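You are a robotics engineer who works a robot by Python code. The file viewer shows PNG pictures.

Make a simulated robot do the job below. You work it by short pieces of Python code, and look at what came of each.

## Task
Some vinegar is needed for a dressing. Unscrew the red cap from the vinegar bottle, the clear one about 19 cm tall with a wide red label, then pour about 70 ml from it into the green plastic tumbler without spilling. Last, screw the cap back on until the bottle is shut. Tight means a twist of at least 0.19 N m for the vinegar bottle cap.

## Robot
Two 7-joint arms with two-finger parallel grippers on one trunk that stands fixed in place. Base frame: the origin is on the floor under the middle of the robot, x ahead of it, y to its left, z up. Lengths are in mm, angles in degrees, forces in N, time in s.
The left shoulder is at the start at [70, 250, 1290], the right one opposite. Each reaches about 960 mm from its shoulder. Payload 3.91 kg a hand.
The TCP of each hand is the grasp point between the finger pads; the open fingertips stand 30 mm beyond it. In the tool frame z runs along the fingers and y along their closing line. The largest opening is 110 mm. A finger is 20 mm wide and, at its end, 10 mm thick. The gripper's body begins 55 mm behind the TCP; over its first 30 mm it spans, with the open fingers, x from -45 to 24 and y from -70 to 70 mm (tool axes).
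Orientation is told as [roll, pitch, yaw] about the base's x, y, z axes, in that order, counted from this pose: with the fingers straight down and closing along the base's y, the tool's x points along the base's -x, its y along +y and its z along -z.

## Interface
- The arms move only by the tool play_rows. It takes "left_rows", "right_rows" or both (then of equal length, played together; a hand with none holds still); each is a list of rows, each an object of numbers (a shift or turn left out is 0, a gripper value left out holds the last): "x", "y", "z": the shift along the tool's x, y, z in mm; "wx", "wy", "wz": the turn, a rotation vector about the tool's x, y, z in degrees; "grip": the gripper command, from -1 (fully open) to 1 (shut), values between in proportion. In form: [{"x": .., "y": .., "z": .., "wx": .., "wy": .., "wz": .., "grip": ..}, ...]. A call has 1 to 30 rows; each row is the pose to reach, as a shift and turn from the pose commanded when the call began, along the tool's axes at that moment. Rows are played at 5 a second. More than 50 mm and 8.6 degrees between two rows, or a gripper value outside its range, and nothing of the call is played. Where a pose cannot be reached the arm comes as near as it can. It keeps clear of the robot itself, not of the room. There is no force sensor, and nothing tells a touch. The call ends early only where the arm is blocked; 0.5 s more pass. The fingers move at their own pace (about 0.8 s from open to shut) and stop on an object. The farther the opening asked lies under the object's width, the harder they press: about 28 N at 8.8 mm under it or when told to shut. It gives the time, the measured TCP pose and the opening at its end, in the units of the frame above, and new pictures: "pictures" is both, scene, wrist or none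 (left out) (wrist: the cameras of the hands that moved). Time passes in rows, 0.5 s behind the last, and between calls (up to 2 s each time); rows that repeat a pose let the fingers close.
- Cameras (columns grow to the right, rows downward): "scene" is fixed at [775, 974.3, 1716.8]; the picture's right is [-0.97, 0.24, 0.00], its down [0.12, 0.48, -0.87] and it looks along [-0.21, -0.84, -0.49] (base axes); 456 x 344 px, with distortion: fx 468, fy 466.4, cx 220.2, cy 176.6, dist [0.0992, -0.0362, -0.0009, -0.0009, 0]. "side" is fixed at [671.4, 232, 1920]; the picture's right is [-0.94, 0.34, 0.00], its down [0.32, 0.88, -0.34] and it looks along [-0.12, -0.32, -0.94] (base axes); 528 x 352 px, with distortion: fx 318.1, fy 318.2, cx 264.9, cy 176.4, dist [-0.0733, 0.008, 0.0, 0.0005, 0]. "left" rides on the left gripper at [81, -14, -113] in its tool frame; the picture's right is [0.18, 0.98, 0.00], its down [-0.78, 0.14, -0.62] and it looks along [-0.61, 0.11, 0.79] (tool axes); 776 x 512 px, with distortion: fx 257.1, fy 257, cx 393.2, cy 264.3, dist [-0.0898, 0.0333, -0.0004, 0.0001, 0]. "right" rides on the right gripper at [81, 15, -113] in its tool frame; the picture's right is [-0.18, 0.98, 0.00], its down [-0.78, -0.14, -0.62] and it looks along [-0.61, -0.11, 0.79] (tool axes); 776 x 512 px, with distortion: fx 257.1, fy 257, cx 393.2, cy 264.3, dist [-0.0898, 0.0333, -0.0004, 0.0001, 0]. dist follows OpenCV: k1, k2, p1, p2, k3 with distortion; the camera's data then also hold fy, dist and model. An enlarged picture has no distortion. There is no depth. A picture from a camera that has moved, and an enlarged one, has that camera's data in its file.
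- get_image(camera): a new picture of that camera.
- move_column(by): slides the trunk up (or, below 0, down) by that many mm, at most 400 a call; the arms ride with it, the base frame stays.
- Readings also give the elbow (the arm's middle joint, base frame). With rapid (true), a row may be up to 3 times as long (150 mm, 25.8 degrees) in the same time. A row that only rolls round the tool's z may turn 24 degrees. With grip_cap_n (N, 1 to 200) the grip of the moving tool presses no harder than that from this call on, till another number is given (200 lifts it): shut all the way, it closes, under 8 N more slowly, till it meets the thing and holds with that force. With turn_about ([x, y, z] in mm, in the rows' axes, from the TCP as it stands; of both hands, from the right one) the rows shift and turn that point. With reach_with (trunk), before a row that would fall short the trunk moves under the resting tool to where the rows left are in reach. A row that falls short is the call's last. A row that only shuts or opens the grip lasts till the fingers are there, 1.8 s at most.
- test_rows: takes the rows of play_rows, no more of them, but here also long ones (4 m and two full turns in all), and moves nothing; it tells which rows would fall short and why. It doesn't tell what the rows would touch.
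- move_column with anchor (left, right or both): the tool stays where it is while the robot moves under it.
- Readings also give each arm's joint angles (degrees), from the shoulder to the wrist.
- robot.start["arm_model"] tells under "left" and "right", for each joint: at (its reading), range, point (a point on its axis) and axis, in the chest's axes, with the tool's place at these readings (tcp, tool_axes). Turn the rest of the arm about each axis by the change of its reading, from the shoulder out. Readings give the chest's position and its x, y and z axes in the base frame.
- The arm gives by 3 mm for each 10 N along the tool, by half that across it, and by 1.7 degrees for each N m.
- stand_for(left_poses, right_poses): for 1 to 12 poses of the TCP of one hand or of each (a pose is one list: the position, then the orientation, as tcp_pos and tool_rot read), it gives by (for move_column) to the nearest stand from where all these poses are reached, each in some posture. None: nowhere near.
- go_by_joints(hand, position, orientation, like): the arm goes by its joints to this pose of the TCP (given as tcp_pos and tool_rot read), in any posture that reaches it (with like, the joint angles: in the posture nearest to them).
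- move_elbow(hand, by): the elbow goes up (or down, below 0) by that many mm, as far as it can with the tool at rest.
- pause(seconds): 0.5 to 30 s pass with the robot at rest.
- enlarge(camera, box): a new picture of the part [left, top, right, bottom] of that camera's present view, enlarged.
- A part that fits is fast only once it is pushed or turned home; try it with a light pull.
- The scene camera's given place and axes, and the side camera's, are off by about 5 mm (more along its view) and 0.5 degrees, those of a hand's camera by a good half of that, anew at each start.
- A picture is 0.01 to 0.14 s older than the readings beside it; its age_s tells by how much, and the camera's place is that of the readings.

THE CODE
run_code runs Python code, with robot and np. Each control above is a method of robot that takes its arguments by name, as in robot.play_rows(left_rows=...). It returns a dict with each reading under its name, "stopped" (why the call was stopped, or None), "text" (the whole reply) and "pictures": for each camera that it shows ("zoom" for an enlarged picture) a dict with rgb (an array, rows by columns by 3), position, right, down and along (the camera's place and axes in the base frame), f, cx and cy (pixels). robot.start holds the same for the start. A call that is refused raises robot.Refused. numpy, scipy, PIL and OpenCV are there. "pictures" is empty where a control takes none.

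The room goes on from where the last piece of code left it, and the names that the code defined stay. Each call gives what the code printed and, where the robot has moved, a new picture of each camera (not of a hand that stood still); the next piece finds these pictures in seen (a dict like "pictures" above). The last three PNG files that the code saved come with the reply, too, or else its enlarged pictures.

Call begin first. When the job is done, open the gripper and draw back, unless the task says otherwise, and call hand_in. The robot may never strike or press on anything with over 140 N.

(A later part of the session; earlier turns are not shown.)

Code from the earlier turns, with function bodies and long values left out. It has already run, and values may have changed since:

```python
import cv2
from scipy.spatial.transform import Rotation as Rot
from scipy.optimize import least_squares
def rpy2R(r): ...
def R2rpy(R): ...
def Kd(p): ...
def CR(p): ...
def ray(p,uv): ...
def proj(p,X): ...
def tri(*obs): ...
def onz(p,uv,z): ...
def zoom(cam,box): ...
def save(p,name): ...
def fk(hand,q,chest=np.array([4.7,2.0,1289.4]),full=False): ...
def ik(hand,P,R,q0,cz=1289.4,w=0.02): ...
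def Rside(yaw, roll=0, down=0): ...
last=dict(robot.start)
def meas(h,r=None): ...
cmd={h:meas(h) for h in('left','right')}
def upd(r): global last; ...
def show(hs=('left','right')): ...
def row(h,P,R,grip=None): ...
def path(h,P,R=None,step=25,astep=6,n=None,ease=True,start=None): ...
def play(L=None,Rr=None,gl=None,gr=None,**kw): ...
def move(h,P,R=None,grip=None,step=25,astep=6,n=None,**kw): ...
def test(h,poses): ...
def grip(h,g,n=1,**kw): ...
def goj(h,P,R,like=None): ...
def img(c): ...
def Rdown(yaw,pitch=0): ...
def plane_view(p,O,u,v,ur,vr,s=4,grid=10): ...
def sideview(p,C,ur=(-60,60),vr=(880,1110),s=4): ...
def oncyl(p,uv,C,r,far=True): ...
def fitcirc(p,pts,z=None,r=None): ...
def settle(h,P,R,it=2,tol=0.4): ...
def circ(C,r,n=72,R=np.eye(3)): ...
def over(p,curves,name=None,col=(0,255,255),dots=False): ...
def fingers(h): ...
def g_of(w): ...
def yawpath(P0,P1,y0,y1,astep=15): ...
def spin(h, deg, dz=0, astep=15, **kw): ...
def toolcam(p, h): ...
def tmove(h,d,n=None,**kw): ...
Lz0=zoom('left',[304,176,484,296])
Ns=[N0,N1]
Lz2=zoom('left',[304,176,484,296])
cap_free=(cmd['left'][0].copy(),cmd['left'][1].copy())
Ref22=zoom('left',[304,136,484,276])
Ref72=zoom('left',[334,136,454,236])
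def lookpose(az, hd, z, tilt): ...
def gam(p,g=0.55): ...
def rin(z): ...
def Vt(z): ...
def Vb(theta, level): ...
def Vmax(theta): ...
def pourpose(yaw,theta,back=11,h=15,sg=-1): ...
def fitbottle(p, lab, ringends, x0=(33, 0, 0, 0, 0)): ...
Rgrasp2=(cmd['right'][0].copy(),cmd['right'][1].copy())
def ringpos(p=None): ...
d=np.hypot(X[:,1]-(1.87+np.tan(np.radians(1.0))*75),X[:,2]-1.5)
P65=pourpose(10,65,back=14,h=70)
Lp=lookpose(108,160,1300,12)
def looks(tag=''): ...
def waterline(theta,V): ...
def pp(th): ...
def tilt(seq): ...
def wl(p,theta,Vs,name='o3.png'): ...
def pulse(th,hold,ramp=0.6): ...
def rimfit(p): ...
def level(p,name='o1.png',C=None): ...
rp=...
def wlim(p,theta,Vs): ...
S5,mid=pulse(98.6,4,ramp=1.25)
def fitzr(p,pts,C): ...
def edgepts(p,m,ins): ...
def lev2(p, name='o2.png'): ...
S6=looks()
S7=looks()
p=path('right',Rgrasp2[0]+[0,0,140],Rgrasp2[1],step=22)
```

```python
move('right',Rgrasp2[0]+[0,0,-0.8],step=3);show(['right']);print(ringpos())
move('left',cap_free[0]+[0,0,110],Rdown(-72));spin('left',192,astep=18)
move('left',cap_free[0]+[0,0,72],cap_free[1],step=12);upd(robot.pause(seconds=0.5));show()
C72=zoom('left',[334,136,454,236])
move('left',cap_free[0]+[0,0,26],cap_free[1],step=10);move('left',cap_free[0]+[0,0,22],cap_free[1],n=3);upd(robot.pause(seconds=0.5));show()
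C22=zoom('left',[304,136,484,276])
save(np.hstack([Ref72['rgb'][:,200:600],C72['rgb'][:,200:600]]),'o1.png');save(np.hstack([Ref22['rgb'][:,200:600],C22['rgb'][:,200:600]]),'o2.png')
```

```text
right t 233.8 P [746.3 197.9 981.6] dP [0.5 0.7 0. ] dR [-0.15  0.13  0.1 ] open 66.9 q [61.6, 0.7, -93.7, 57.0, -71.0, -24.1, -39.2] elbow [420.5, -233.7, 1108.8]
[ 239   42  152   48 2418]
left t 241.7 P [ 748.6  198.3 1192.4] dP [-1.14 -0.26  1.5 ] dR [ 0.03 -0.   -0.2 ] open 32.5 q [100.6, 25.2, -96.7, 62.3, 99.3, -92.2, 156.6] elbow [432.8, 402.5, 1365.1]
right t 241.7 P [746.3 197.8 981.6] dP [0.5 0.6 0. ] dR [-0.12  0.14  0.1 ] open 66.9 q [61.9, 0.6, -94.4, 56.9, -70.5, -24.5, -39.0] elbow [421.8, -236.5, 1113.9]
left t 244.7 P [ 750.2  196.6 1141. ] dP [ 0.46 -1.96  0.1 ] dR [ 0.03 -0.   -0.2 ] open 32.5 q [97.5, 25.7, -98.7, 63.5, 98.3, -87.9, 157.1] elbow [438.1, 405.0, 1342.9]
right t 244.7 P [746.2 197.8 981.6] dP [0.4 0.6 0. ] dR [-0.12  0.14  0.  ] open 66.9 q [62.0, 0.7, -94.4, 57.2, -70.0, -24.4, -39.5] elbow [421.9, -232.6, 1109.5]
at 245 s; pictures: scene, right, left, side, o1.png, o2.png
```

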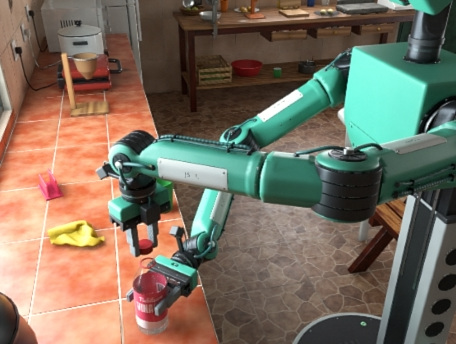

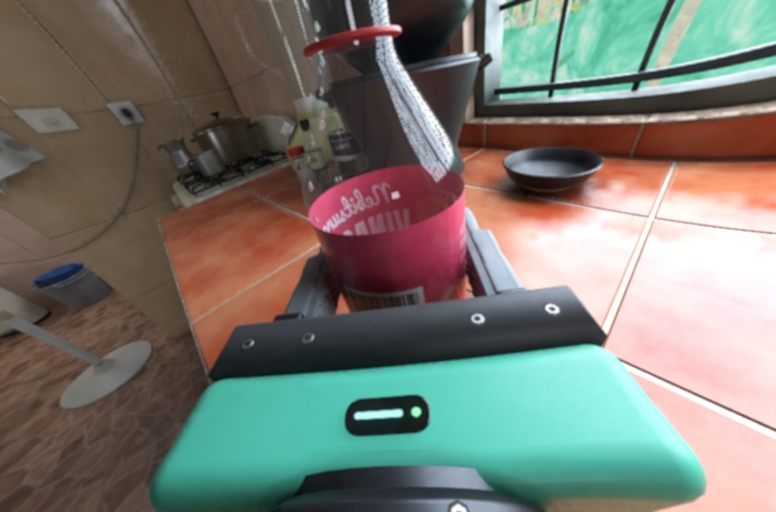

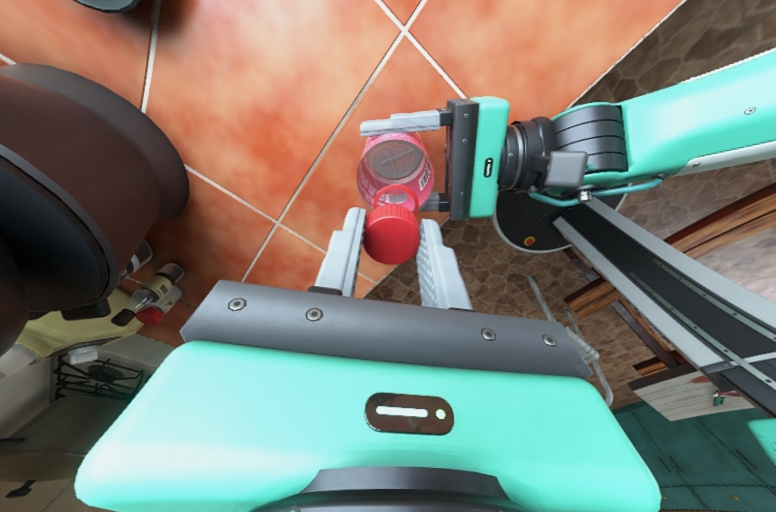

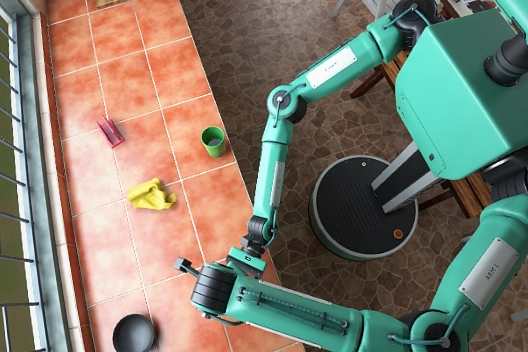

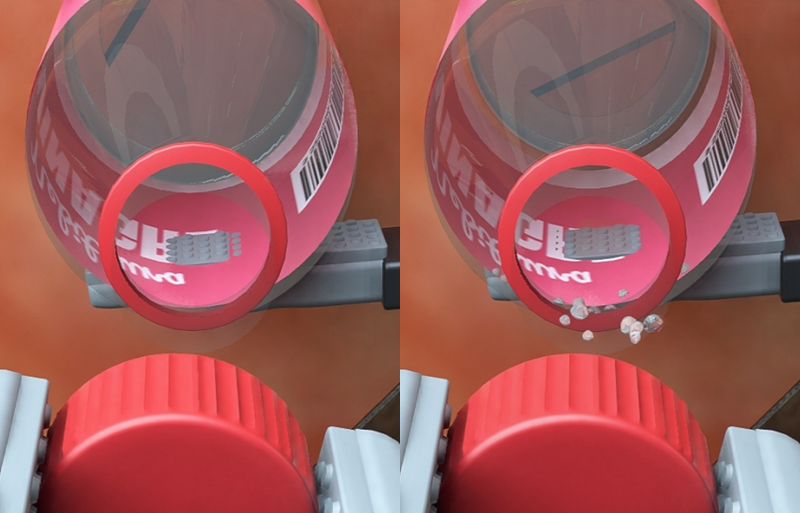

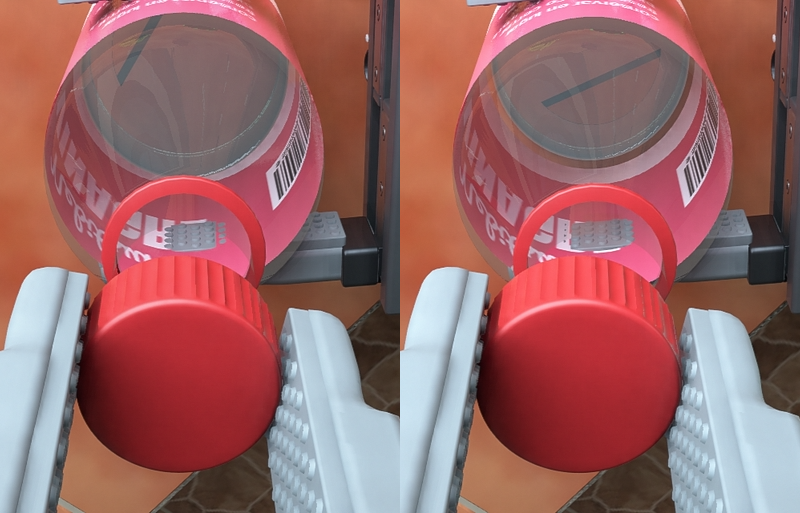

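```python
def ringarc(p):
    im=p['rgb'].astype(float);r,g,b=im[...,0],im[...,1],im[...,2]
    m=((r>140)&(r>2.1*g)&(b<1.22*g+8)&(r>2.0*b)).astype(np.uint8)
    m=cv2.morphologyEx(m,cv2.MORPH_OPEN,np.ones((3,3),np.uint8))
    n,lab,st,ce=cv2.connectedComponentsWithStats(m);k=lab[380,380];m=lab==k
    top=np.where(m.any(1))[0].min();xc=int(np.where(m[top+2])[0].mean())
    return np.array([(x,np.where(m[:,x])[0].min()-0.5) for x in range(xc-62,xc+63,4)])
def ringxy(p,zt):
    T=toolcam(p,'left');pts=ringarc(p)
    f=lambda x:[np.linalg.norm(onz(T,q,zt)[:2]-x)-17.4 for q in pts]
    s=least_squares(f,[0,0],loss='soft_l1',f_scale=0.2);return s.x,round(float(np.abs(s.fun).max()),2)
zt=lambda:cmd['left'][0][2]-1075.5
ref=ringxy(Ref22,1140.9-1075.5);print('ref',ref,'now',ringxy(C22,zt()))
Tl=toolcam(Ref22,'left')
print('cap top centre',fitcirc(Tl,[(277,385),(378,471),(480,385),(305,445),(450,447)],z=14.5))
d=ringxy(C22,zt())[0]-ref[0];print(d)
tmove('left',[d[0],d[1],0],n=3);tmove('left',[0,0,12],n=5);upd(robot.pause(seconds=0.5));show(['left'])
C10=zoom('left',[304,136,484,276]);print(ringxy(C10,zt()));save(C10,'o1.png')
save(zoom('right',[230,0,470,120]),'o2.png')
```

```text
Traceback (most recent call last):
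  File "code51", line 14, in <module>
    ref=ringxy(Ref22,1140.9-1075.5);print('ref',ref,'now',ringxy(C22,zt()))
                                                          ~~~~~~^^^^^^^^^^
  File "code51", line 10, in ringxy
    T=toolcam(p,'left');pts=ringarc(p)
                            ~~~~~~~^^^
  File "code51", line 8, in ringarc
    return np.array([(x,np.where(m[:,x])[0].min()-0.5) for x in range(xc-62,xc+63,4)])
                        ~~~~~~~~~~~~~~~~~~~~~~~^^
ValueError: zero-size array to reduction operation minimum which has no identity
at 245 s; pictures: none, as the robot has not moved
```

```python
print(C22['rgb'][178:200:2,395], Ref22['rgb'][170:198:2,384])
def ringarc(p):
    im=cv2.GaussianBlur(p['rgb'],(3,3),0).astype(float);r,g,b=im[...,0],im[...,1],im[...,2]
    m=((r>140)&(r>1.8*g)&(r>1.7*b)).astype(np.uint8);m[:150]=0;m[:,:300]=0;m[:,470:]=0;m[300:]=0
    col=m[:,365:415];top=np.where(col.sum(1)>8)[0].min();xc=int(np.where(m[top+1,330:450])[0].mean())+330
    out=[]
    for x in range(xc-44,xc+45,4):
        w=np.where(m[top-3:,x])[0]
        if len(w):out.append((x,w.min()+top-3-0.5))
    return np.array(out)
for p,n in ((Ref22,'o1.png'),(C22,'o2.png')):
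    r=ringxy(p,65.4);print(r)
    over(toolcam(p,'left'),[circ([r[0][0],r[0][1],65.4],17.4)],n)
```

```text
[[166 130 138]
 [168 130 141]
 [195 127 137]
 [221  90  99]
 [255 155 165]
 [229  76  86]
 [235  75  85]
 [233  72  82]
 [234  72  82]
 [231  69  79]
 [230  69  79]] [[117 107 109]
 [113 103 108]
 [139  94 100]
 [215  91  98]
 [255 143 152]
 [227  79  88]
 [234  78  88]
 [233  74  85]
 [231  72  82]
 [231  72  81]
 [231  71  81]
 [220  76  84]
 [169  71  80]
 [160  74  83]]
(array([0.41, 2.03]), 3.08)
(array([-0.86,  2.24]), 2.52)
at 245 s; pictures: o1.png, o2.png
```

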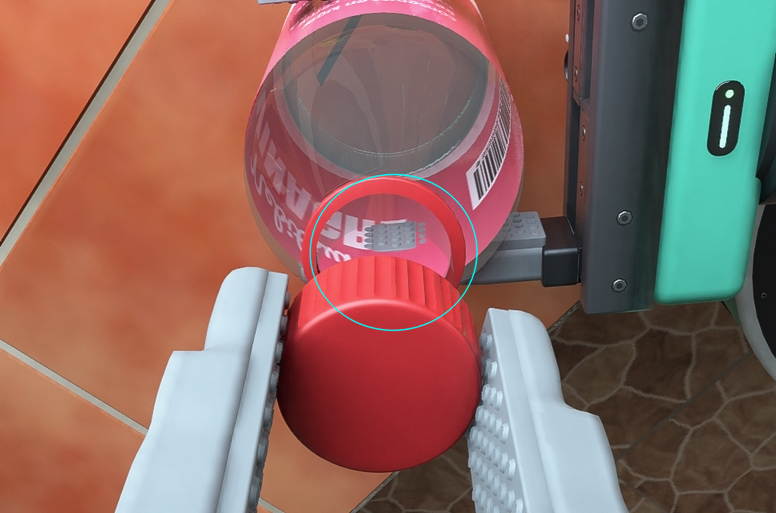

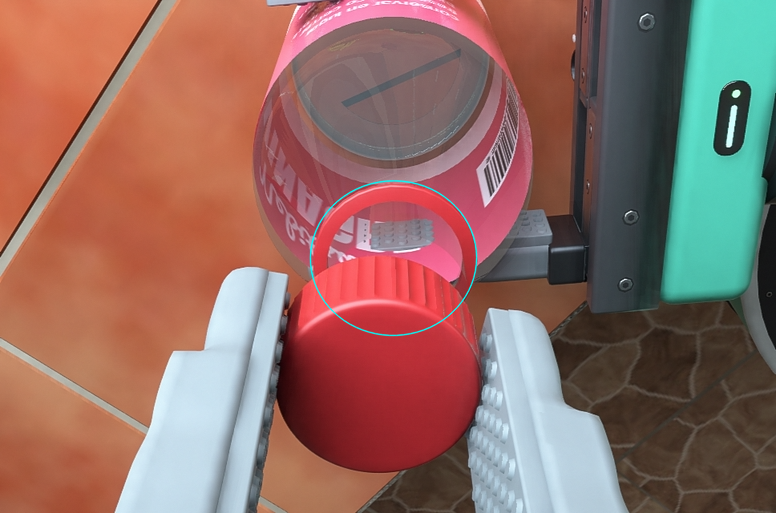

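```python
from scipy.ndimage import map_coordinates
def ringxy(p,zt,span=70):
    T=toolcam(p,'left');im=p['rgb'].astype(float);r,g,b=im[...,0]+1,im[...,1],im[...,2]
    like=np.exp(-((g/r-0.30)/0.09)**2-(((b-g)/r-0.04)/0.05)**2)
    a=np.radians(np.linspace(-span,span,60));best=None
    def sc(x,y):
        def s(rs):
            P=np.concatenate([np.c_[x+q*np.cos(a),y+q*np.sin(a),0*a+zt] for q in rs]);uv=proj(T,P)
            return map_coordinates(like,[uv[:,1],uv[:,0]],order=1).mean()
        return s((15.4,16.1,16.8))-s((17.7,18.3))
    G=[(sc(x,y),x,y) for x in np.arange(-5,5.1,.5) for y in np.arange(-5,5.1,.5)];_,x0,y0=max(G)
    G=[(sc(x,y),x,y) for x in x0+np.arange(-.5,.51,.1) for y in y0+np.arange(-.5,.51,.1)];s,x,y=max(G)
    return np.array([x,y]),round(s,2)
o=[]
for p in (Ref22,C22):
    r=ringxy(p,65.4);print(r)
    o.append(over(toolcam(p,'left'),[circ([r[0][0],r[0][1],65.4],17.4)])[130:400,250:520])
save(cv2.resize(np.hstack(o),None,fx=2,fy=2),'o1.png')
print('tight ref',ringxy(Lz0,1111.5-1075.5,45),'at 300deg',ringxy(Lz2,1115.7-1075.5,45))
print('cap top centre',fitcirc(toolcam(Ref22,'left'),[(277,385),(378,471),(480,385),(305,445),(450,447)],z=16.5))
```

```text
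(array([-0.5,  0.4]), np.float64(0.83))
(array([-1.6,  3.1]), np.float64(0.82))
tight ref (array([-1. , -0.5]), np.float64(0.74)) at 300deg (array([-1. , -0.1]), np.float64(0.78))
cap top centre (array([-1.87, -0.4 , 17.03]), np.float64(0.07481796245637184))
at 245 s; pictures: o1.png
```

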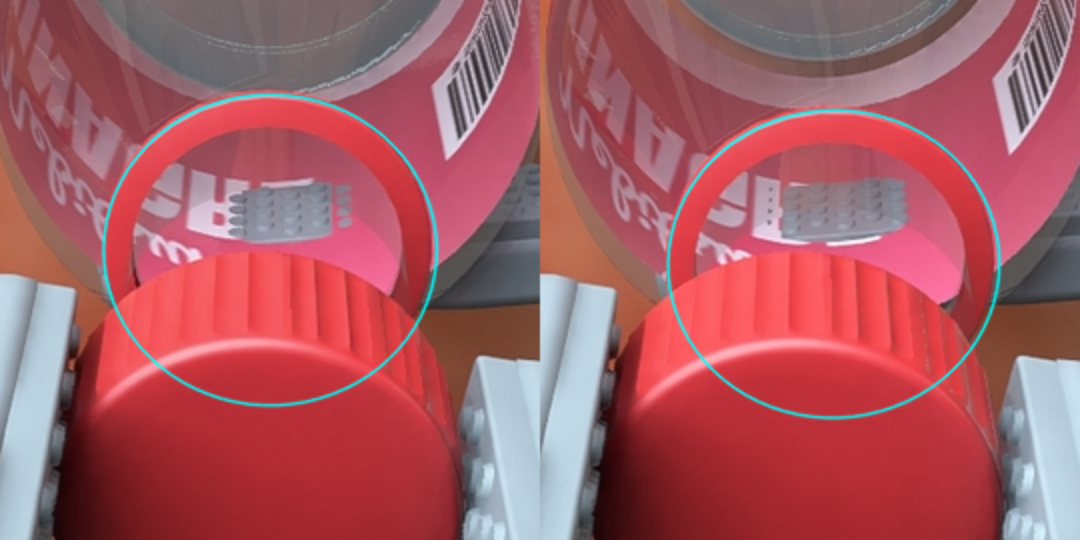

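```python
tgt=np.array([-1.0,-0.3])
def chk():
    z=zoom('left',[304,136,484,276]);r=ringxy(z,zt(),60);print('z',round(cmd['left'][0][2],1),'ring',r);return z,r[0]-tgt
tmove('left',[-0.6,3.2,0],n=3);upd(robot.pause(seconds=0.5));z,d=chk()
tmove('left',[0,0,12],n=6);upd(robot.pause(seconds=0.5));z,d=chk()
for i in range(3):
    if np.linalg.norm(d)<0.45:break
    tmove('left',[0.8*d[0],0.8*d[1],0],n=3);upd(robot.pause(seconds=0.5));z,d=chk()
show();save(z,'o1.png');save(zoom('right',[230,0,470,120]),'o2.png');save(zoom('scene',[120,225,180,285]),'o3.png')
```

```text
z 1140.9 ring (array([-1.9, -0.8]), np.float64(0.81))
z 1128.9 ring (array([-2.4, -1.2]), np.float64(0.79))
z 1128.9 ring (array([-0.6, -0.9]), np.float64(0.81))
z 1128.9 ring (array([-1.3, -0.1]), np.float64(0.82))
left t 250.8 P [ 746.5  196.9 1128.9] dP [-0.83 -1.84  0.  ] dR [ 0.03 -0.   -0.2 ] open 32.5 q [96.5, 26.0, -98.6, 64.6, 97.5, -87.1, 157.8] elbow [437.5, 408.1, 1335.5]
right t 250.8 P [746.2 197.8 981.6] dP [0.4 0.6 0. ] dR [-0.17  0.23  0.  ] open 66.9 q [62.0, 0.7, -94.4, 57.2, -70.0, -24.4, -39.6] elbow [421.9, -232.6, 1109.5]
at 251 s; pictures: scene, left, side, o1.png, o2.png, o3.png
```

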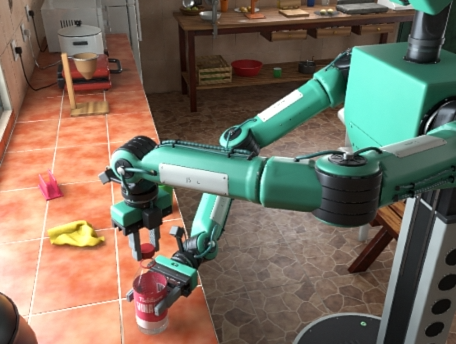

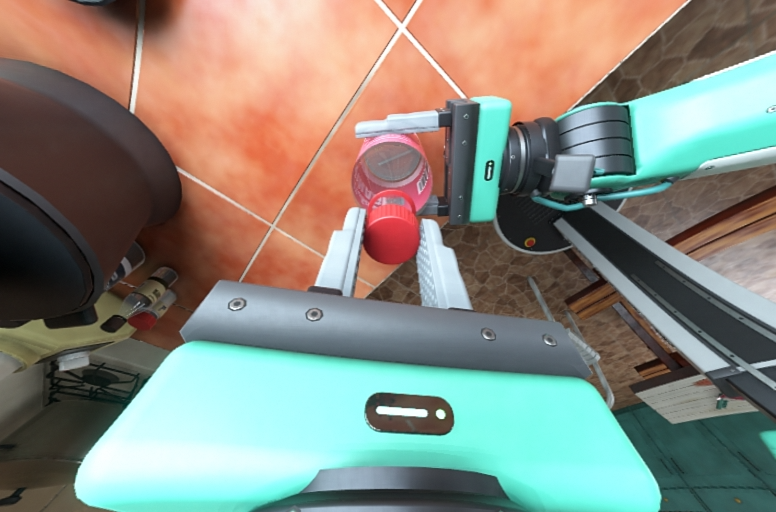

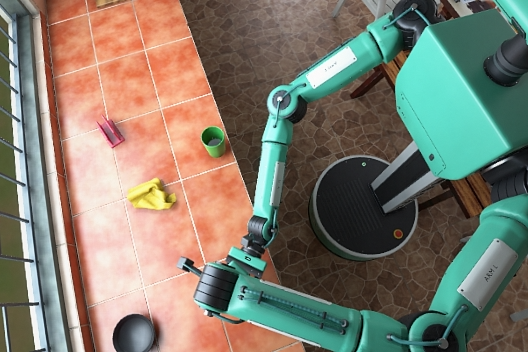

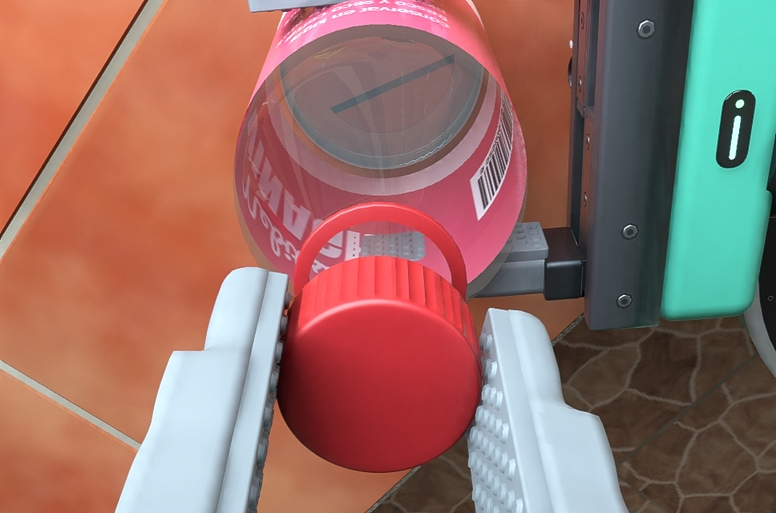

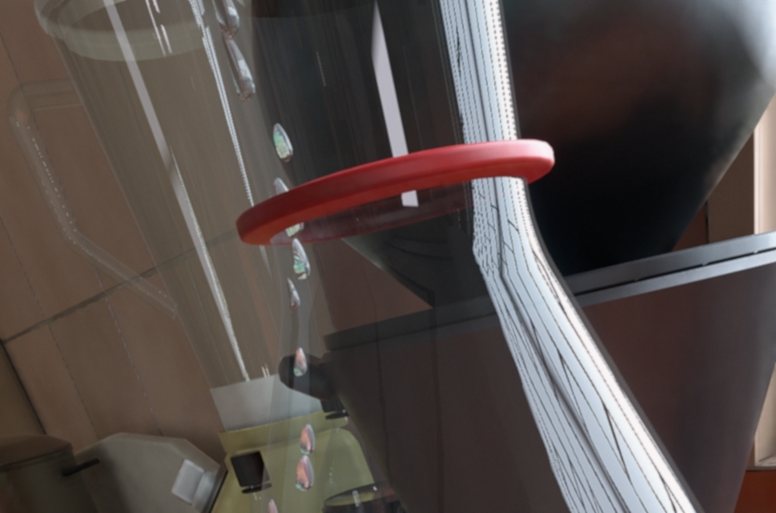

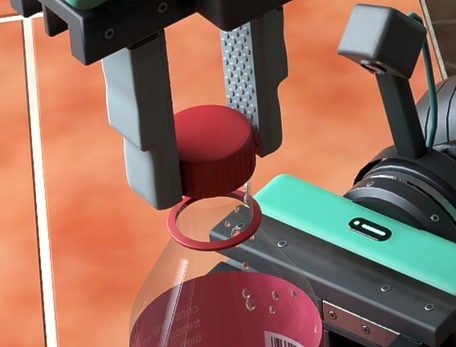

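```python
Ms=[]
for zc in (1125,1121,1117,1113.8):
    tmove('left',[0,0,cmd['left'][0][2]-zc],n=4);z,d=chk();show(['left'])
    Ms.append(zoom('right',[230,0,470,120]))
    if zc==1125 and np.linalg.norm(d)>0.7:
        tmove('left',[0.7*d[0],0.7*d[1],0],n=3);z,d=chk()
    elif zc<1125 and np.linalg.norm(d)>2.5: print('off');break
save(np.vstack([np.hstack([n['rgb'][:300,150:650] for n in Ms[-2:]]),np.hstack([Ns[4]['rgb'][:300,150:650],Ns[3]['rgb'][:300,150:650]])]),'o1.png')
save(z,'o2.png')
```

```text
z 1125.0 ring (array([-0.1, -0.4]), np.float64(0.8))
left t 251.9 P [ 745.3  198.1 1125. ] dP [-2.03 -0.62 -0.  ] dR [ 0.03 -0.   -0.2 ] open 32.5 q [96.2, 26.2, -98.6, 64.9, 97.3, -86.8, 157.9] elbow [435.5, 408.8, 1334.7]
z 1125.0 ring (array([-1. , -0.2]), np.float64(0.82))
z 1121.0 ring (array([-0.8, -0.2]), np.float64(0.8))
left t 253.6 P [ 745.7  197.3 1122.1] dP [-2.02 -0.9   1.1 ] dR [ 0.03 -0.   -0.2 ] open 32.5 q [95.9, 26.1, -98.6, 64.6, 97.2, -86.6, 157.8] elbow [435.9, 407.5, 1330.3]
z 1117.0 ring (array([-1. , -0.7]), np.float64(0.77))
left t 254.6 P [ 747.   195.7 1119.6] dP [-0.72 -2.48  2.6 ] dR [-0.02  0.09 -0.2 ] open 32.5 q [95.6, 26.0, -98.6, 64.7, 97.0, -86.3, 157.9] elbow [435.0, 409.5, 1331.7]
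z 1113.8 ring (array([-0.7,  0. ]), np.float64(0.76))
left t 255.6 P [ 747.   195.8 1115.4] dP [-0.73 -2.37  1.6 ] dR [ 0.06  0.14 -0.2 ] open 32.5 q [95.3, 25.9, -98.6, 64.4, 96.9, -86.2, 157.8] elbow [437.7, 406.6, 1330.2]
at 256 s; pictures: scene, right, left, side, o1.png, o2.png
```

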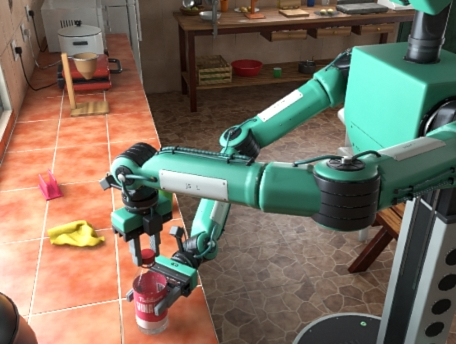

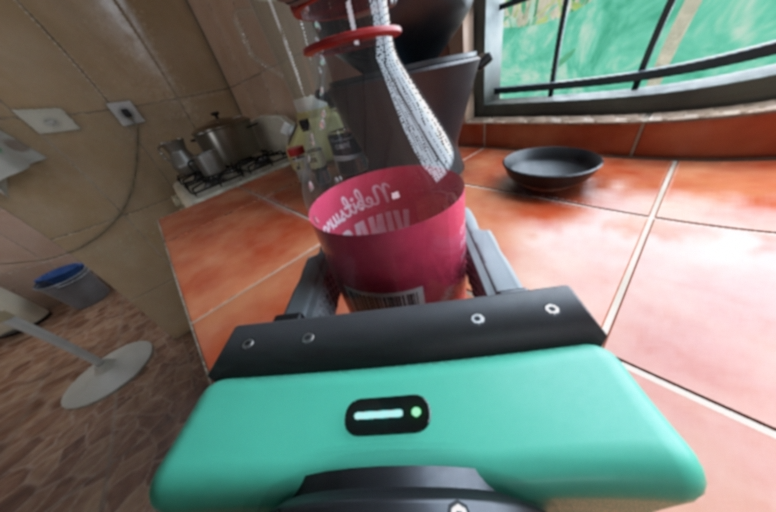

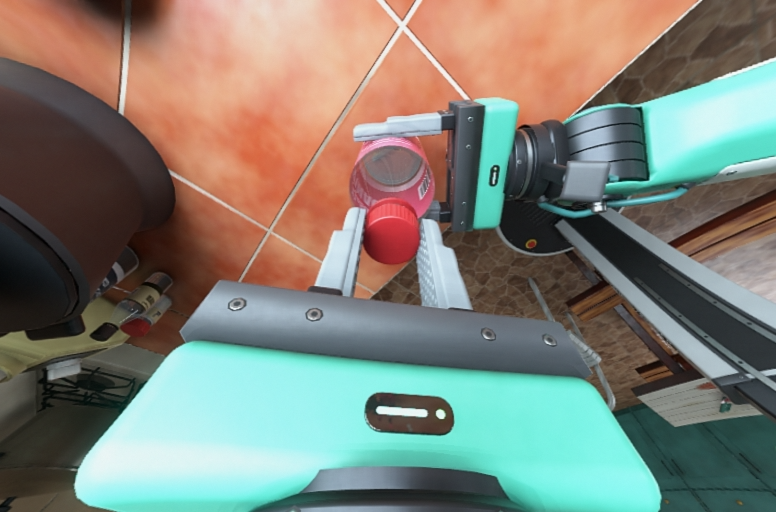

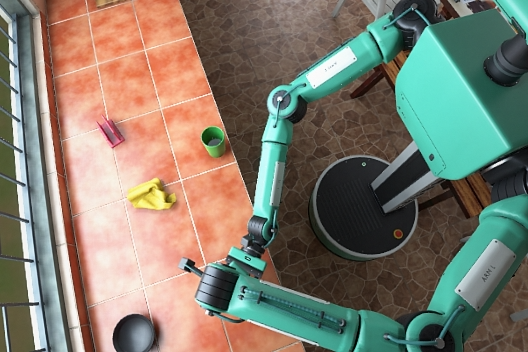

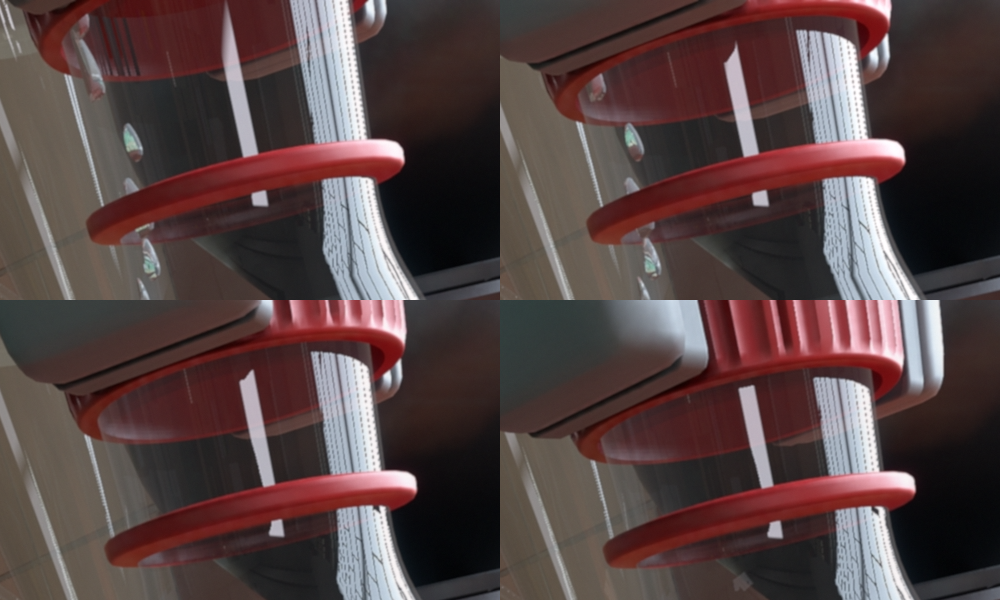

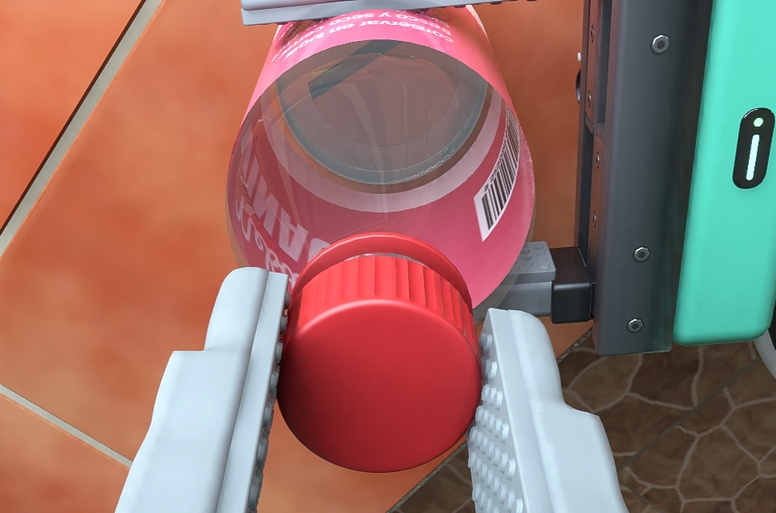

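```python
def gap(p,flag=False):
    im=p['rgb'].astype(float);x=300
    col=im[:,x-2:x+3].mean(1);red=(col[:,0]>1.75*col[:,1])&(col[:,0]>45)
    ys=np.where(red[:290])[0];runs=np.split(ys,np.where(np.diff(ys)>1)[0]+1)
    return [(int(r[0]),int(r[-1])) for r in runs if len(r)>2]
for n in Ns[:5]+Ms[-1:]: print(gap(n))
tmove('left',[0,0,2],n=3);show(['left']);Ms.append(zoom('right',[230,0,470,120]));print(gap(Ms[-1]))
tmove('left',[0,0,1.5],n=3);show(['left']);Ms.append(zoom('right',[230,0,470,120]));print(gap(Ms[-1]))
spin('left',-60,dz=-0.6,astep=6);show();Ms.append(zoom('right',[230,0,470,120]));print(gap(Ms[-1]))
save(np.hstack([n['rgb'][:300,150:650] for n in Ms[-3:]]),'o1.png')
```

```text
[(0, 172), (221, 256)]
[(0, 162), (182, 184), (221, 255)]
[(0, 140), (159, 169), (221, 255)]
[(99, 109), (117, 143), (222, 255)]
[(71, 84), (89, 124), (140, 142), (221, 254)]
[(40, 110), (121, 124), (185, 221)]
left t 256.6 P [ 747.1  197.1 1114.9] dP [-0.63 -1.07  3.1 ] dR [ 0.06  0.14 -0.2 ] open 32.5 q [95.2, 26.0, -98.6, 64.6, 96.7, -86.0, 157.8] elbow [435.9, 409.1, 1327.0]
[(73, 85), (88, 132), (144, 146), (185, 221)]
left t 257.6 P [ 747.4  197.  1114.8] dP [-0.34 -1.16  4.5 ] dR [ 0.06  0.14 -0.2 ] open 32.5 q [95.1, 25.9, -98.5, 64.2, 96.7, -86.1, 157.7] elbow [440.1, 405.8, 1328.2]
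[(73, 84), (89, 131), (144, 146), (185, 221)]
left t 259.9 P [ 746.6  196.3 1112.6] dP [-1.14 -1.86  2.9 ] dR [ 0.24 -0.04  0.4 ] open 32.5 q [93.8, 26.1, -96.6, 64.5, 95.1, -86.8, 98.3] elbow [439.1, 409.0, 1324.3]
right t 259.9 P [746.6 197.6 981.4] dP [ 0.8  0.4 -0.2] dR [-0.1   0.52 -0.1 ] open 66.9 q [61.9, 0.5, -94.4, 56.7, -70.5, -24.3, -38.8] elbow [422.8, -234.8, 1113.2]
[(0, 95), (101, 137), (152, 154), (185, 221)]
at 260 s; pictures: scene, right, left, side, o1.png
```

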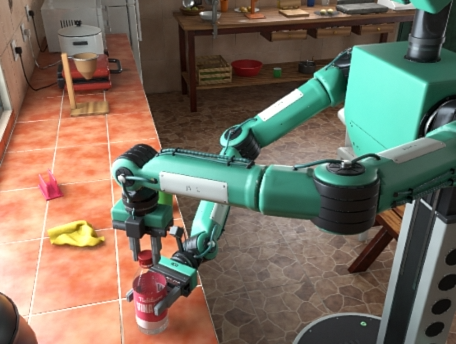

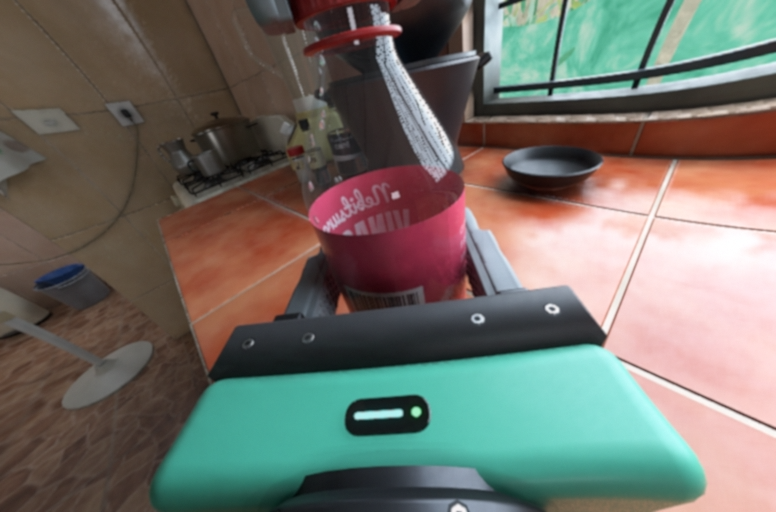

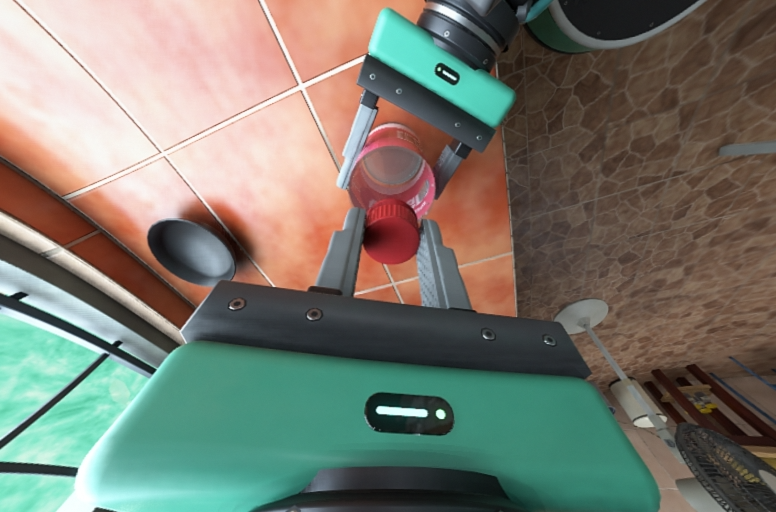

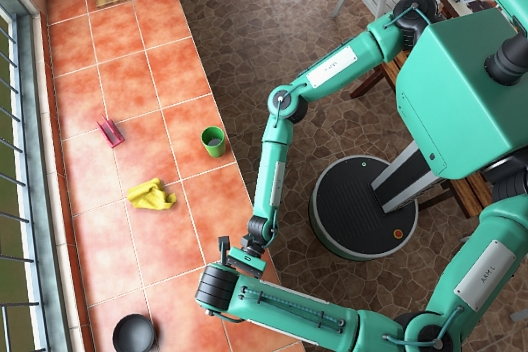

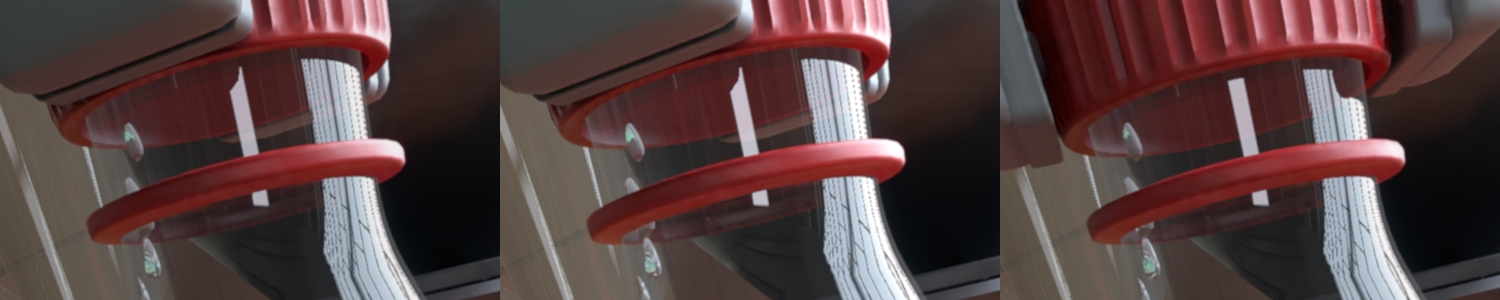

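```python
def gray(p): return cv2.cvtColor(p['rgb'],cv2.COLOR_RGB2GRAY).astype(np.float32)
def shift(a,b,box,m=40):
    x0,y0,x1,y1=box;t=gray(a)[y0:y1,x0:x1];s=gray(b)[max(y0-m,0):y1+m,max(x0-m,0):x1+m]
    r=cv2.matchTemplate(s,t,cv2.TM_CCOEFF_NORMED);_,sc,_,(u,v)=cv2.minMaxLoc(r)
    def sub(a,b,c): return 0.5*(a-c)/(a-2*b+c)
    du=sub(r[v,u-1],r[v,u],r[v,u+1]) if 0<u<r.shape[1]-1 else 0;dv=sub(r[v-1,u],r[v,u],r[v+1,u]) if 0<v<r.shape[0]-1 else 0
    return np.array([u+du-(x0-max(x0-m,0)),v+dv-(y0-max(y0-m,0))]),round(sc,2)
def obs():
    return dict(bg=zoom('right',[470,30,600,120]),neck=zoom('right',[230,0,470,120]),cap=zoom('left',[344,190,444,270]),lab=zoom('right',[300,160,480,310]))
turned=60
spin('left',-150,dz=-1.0,astep=10);turned+=150;upd(robot.pause(seconds=0.5));show()
O=[obs()];print(gap(O[0]['neck']))
def stepturn(deg):
    global turned
    spin('left',-deg,astep=3);turned+=deg;o=obs();O.append(o)
    s,sc=shift(O[0]['bg'],o['bg'],(100,100,650,400));l,_=shift(O[0]['lab'],o['lab'],(250,60,480,200),20)
    e=np.degrees(Rot.from_matrix(meas('left')[1]@cmd['left'][1].T).as_rotvec())[2]
    print(turned,'bg shift px',s,sc,'label',l,'left yaw err',round(e,2),'open',last['left_opening'],'q7',last['left_joint angles'][6],gap(o['neck']))
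for k in range(3): stepturn(12)
save(np.hstack([o['neck']['rgb'][:300,200:600] for o in O[-4:]]),'o1.png');save(np.hstack([o['cap']['rgb'][:300,190:570] for o in O[-4:]]),'o2.png');save(O[0]['bg'],'o3.png');print(O[0]['bg']['f'])
```

```text
left t 263.7 P [ 745.9  197.4 1111.4] dP [-1.84 -0.75  2.7 ] dR [ 0.3 -0.1  0.2] open 32.5 q [93.5, 26.2, -95.9, 64.7, 94.4, -87.1, -51.6] elbow [436.6, 413.0, 1318.4]
right t 263.7 P [746.1 196.5 982.3] dP [ 0.3 -0.7  0.7] dR [ 0.13  0.21 -0.1 ] open 66.9 q [62.1, 0.6, -94.7, 56.9, -70.3, -24.8, -38.7] elbow [422.7, -233.6, 1113.9]
[(0, 122), (143, 156), (185, 221)]
222 bg shift px [ 0.65 -1.67] 1.0 label [0.02 0.03] left yaw err 0.0 open 32.5 q7 -63.7 [(0, 125), (145, 156), (184, 221)]
234 bg shift px [0.93 1.43] 1.0 label [-0.   -0.03] left yaw err 0.1 open 32.5 q7 -75.5 [(0, 127), (146, 157), (185, 221)]
246 bg shift px [ 0.64 -2.11] 1.0 label [0.04 0.08] left yaw err 0.2 open 32.5 q7 -87.6 [(0, 129), (148, 156), (158, 160), (185, 221)]
1320.1
at 267 s; pictures: scene, right, left, side, o1.png, o2.png, o3.png
```

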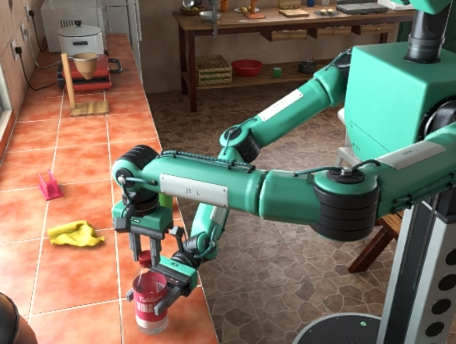

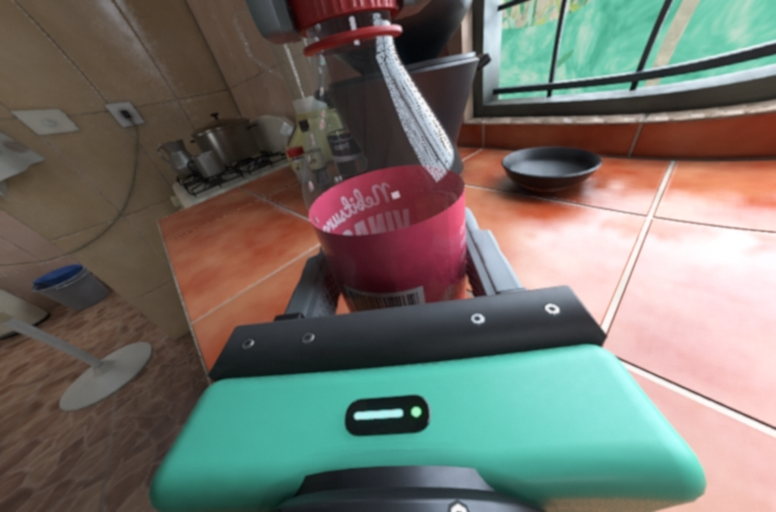

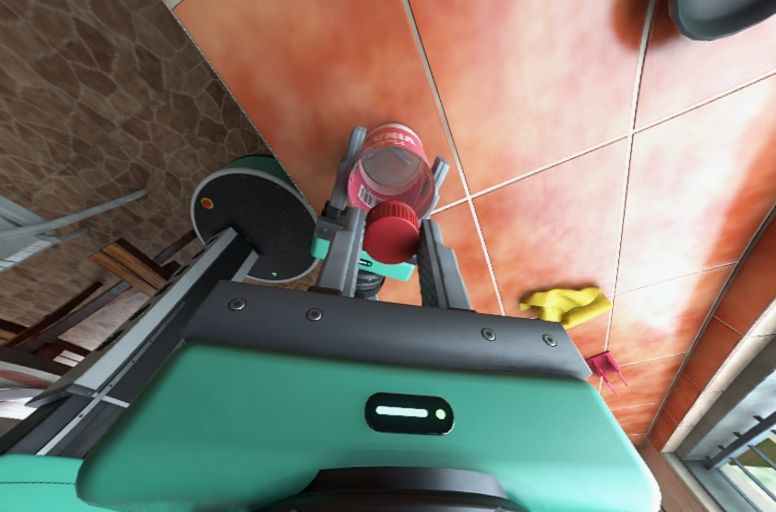

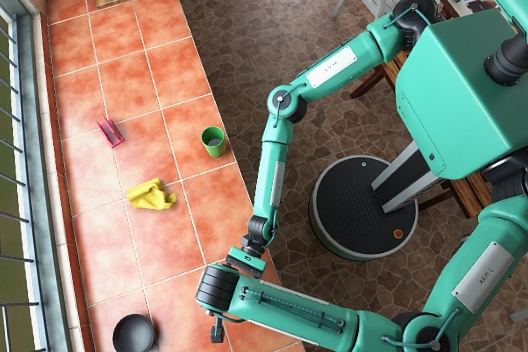

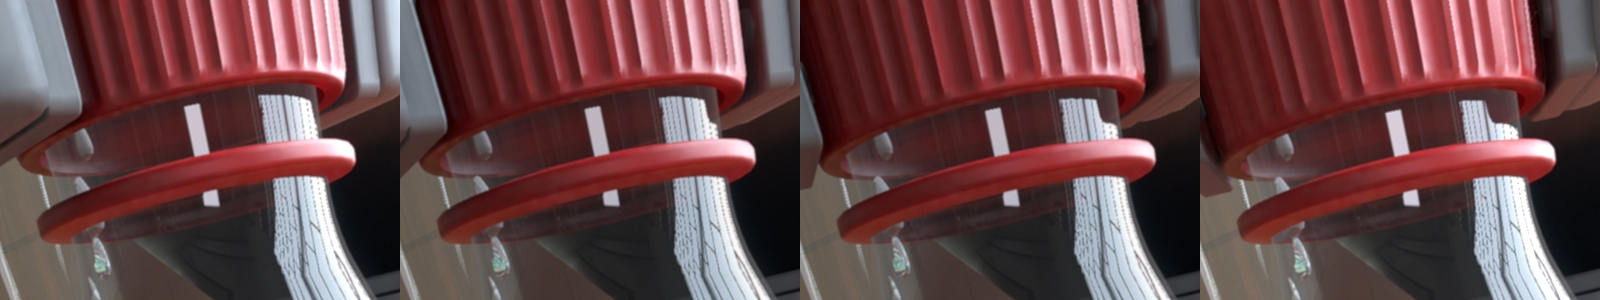

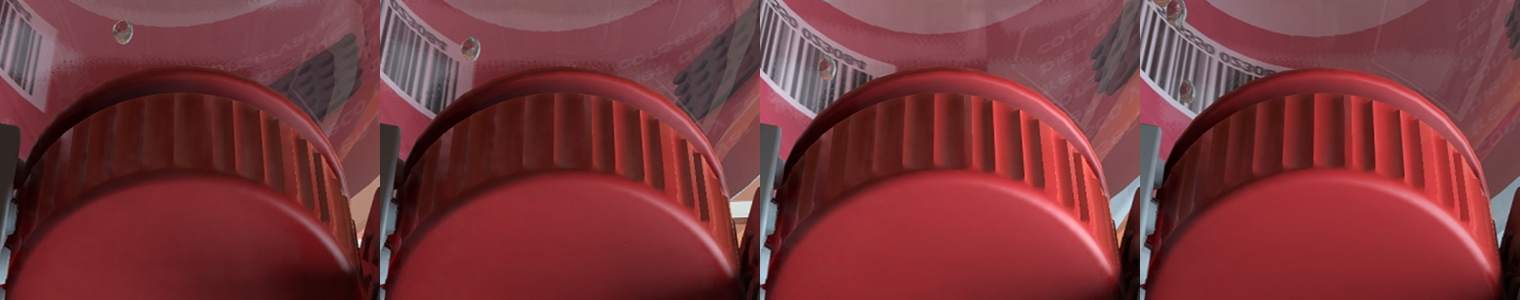

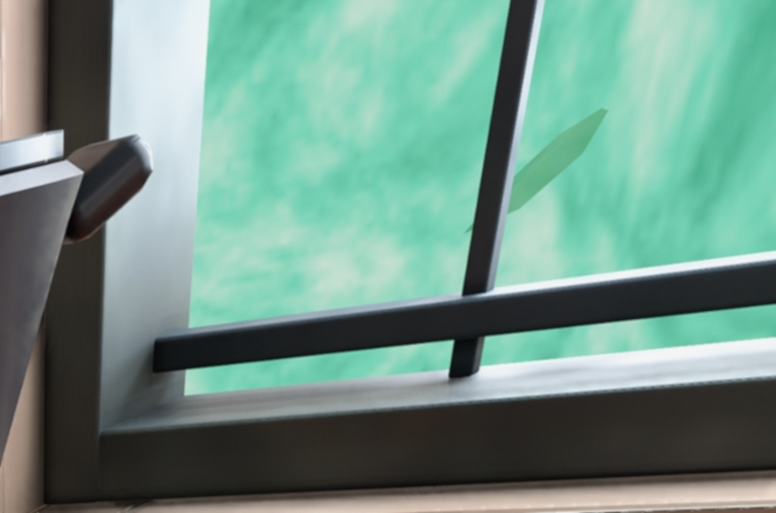

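```python
for k in range(4): stepturn(6)
save(np.hstack([o['neck']['rgb'][:300,200:600] for o in O[-4:]]),'o1.png');save(np.hstack([o['cap']['rgb'][:300,190:570] for o in O[-4:]]),'o2.png')
```

```text
252 bg shift px [-3.89 -0.76] 1.0 label [ 0.1  -0.03] left yaw err -0.0 open 32.5 q7 -93.8 [(0, 130), (150, 160), (184, 221)]
258 bg shift px [-6.87 -0.16] 1.0 label [0.17 0.03] left yaw err 0.4 open 32.5 q7 -99.5 [(0, 131), (150, 158), (160, 162), (184, 221)]
264 bg shift px [-9.33  0.36] 0.99 label [0.22 0.04] left yaw err 0.5 open 32.5 q7 -105.3 [(0, 132), (151, 157), (184, 221)]
270 bg shift px [-13.51   3.28] 0.99 label [ 0.28 -0.07] left yaw err 0.7 open 32.5 q7 -111.1 [(0, 133), (153, 159), (184, 221)]
at 270 s; pictures: scene, right, left, side, o1.png, o2.png
```

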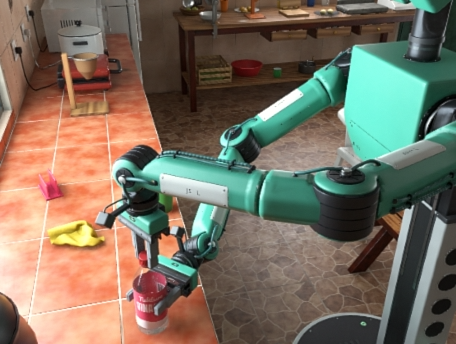

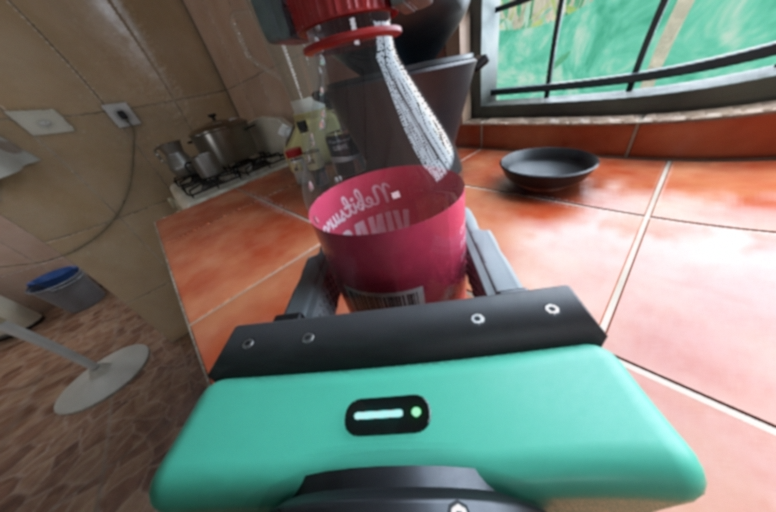

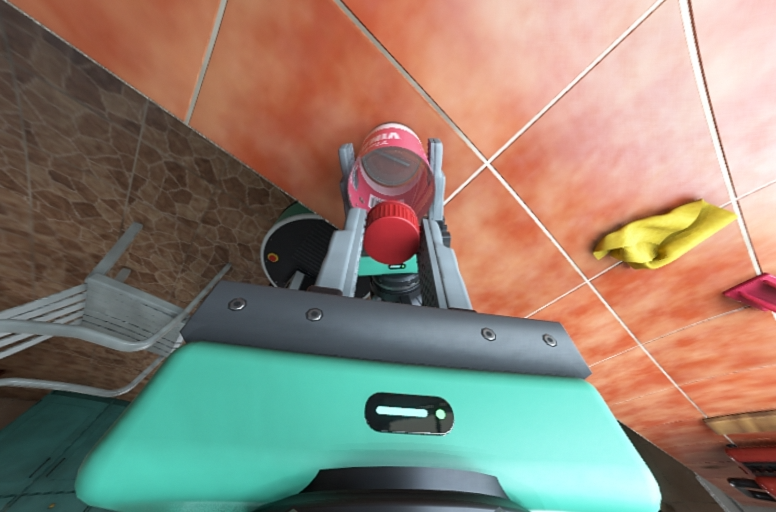

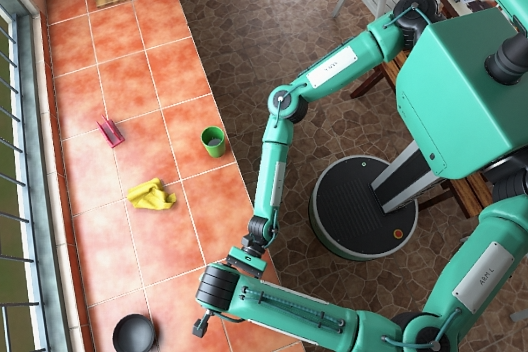

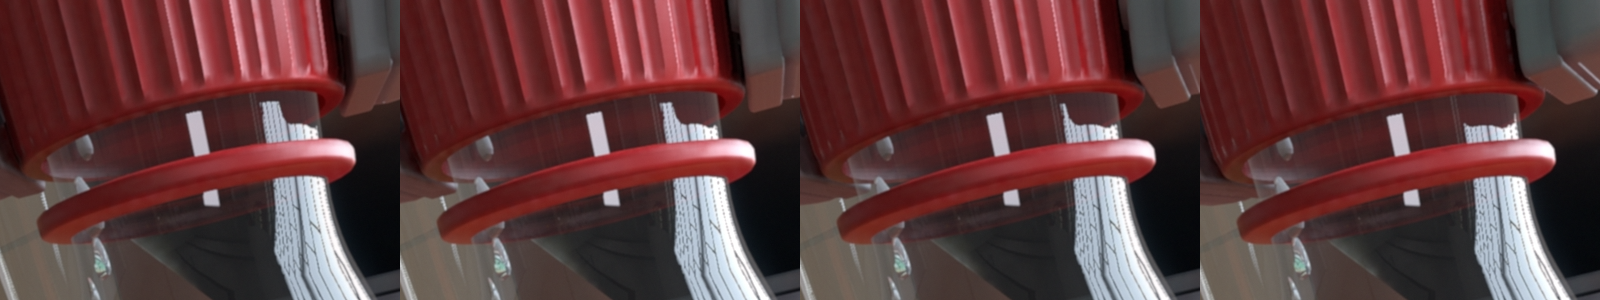

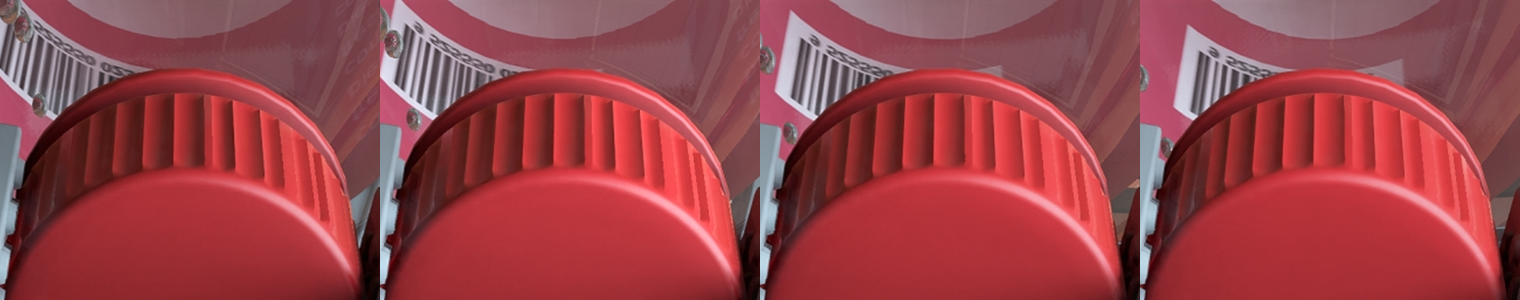

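```python
# pixel shift of the background per degree of hand yaw about the bottle
p=O[0]['bg'];o,v=ray(p,(375,250));X=o+v*(1330-o[0])/v[0];Rz_=Rot.from_euler('z',-1,degrees=True).as_matrix();Bc=np.array([746,197,982.])
q=dict(p);q['position']=Bc+Rz_@(p['position']-Bc)
for k in('right','down','along'):q[k]=Rz_@p[k]
print('px per deg',proj(q,X)-proj(p,X))
for k in range(2): stepturn(6)
save(np.hstack([o['neck']['rgb'][:300,200:600] for o in O[-3:]]),'o1.png');save(np.hstack([o['cap']['rgb'][:300,190:570] for o in O[-3:]]),'o2.png');show()
```

```text
px per deg [[-31.04   5.51]]
276 bg shift px [-40.     0.05] 0.97 label [0.72 0.06] left yaw err 1.7 open 32.8 q7 -116.5 [(0, 134), (153, 160), (181, 221)]
282 bg shift px [-36.04   1.12] 0.98 label [0.73 0.05] left yaw err -0.0 open 32.7 q7 -123.9 [(0, 133), (153, 160), (185, 221)]
left t 271.9 P [ 745.7  197.6 1110.1] dP [-2.04 -0.55  1.4 ] dR [ 0.14 -0.03 -0.  ] open 32.7 q [91.4, 26.2, -92.3, 64.4, 91.7, -88.7, -123.9] elbow [436.1, 411.1, 1311.2]
right t 271.9 P [746.5 195.7 983.1] dP [ 0.7 -1.5  1.5] dR [-0.11  0.31 -1.3 ] open 66.9 q [61.6, 0.3, -94.3, 56.6, -68.1, -25.3, -41.4] elbow [422.0, -232.1, 1111.2]
at 272 s; pictures: scene, right, left, side, o1.png, o2.png
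```

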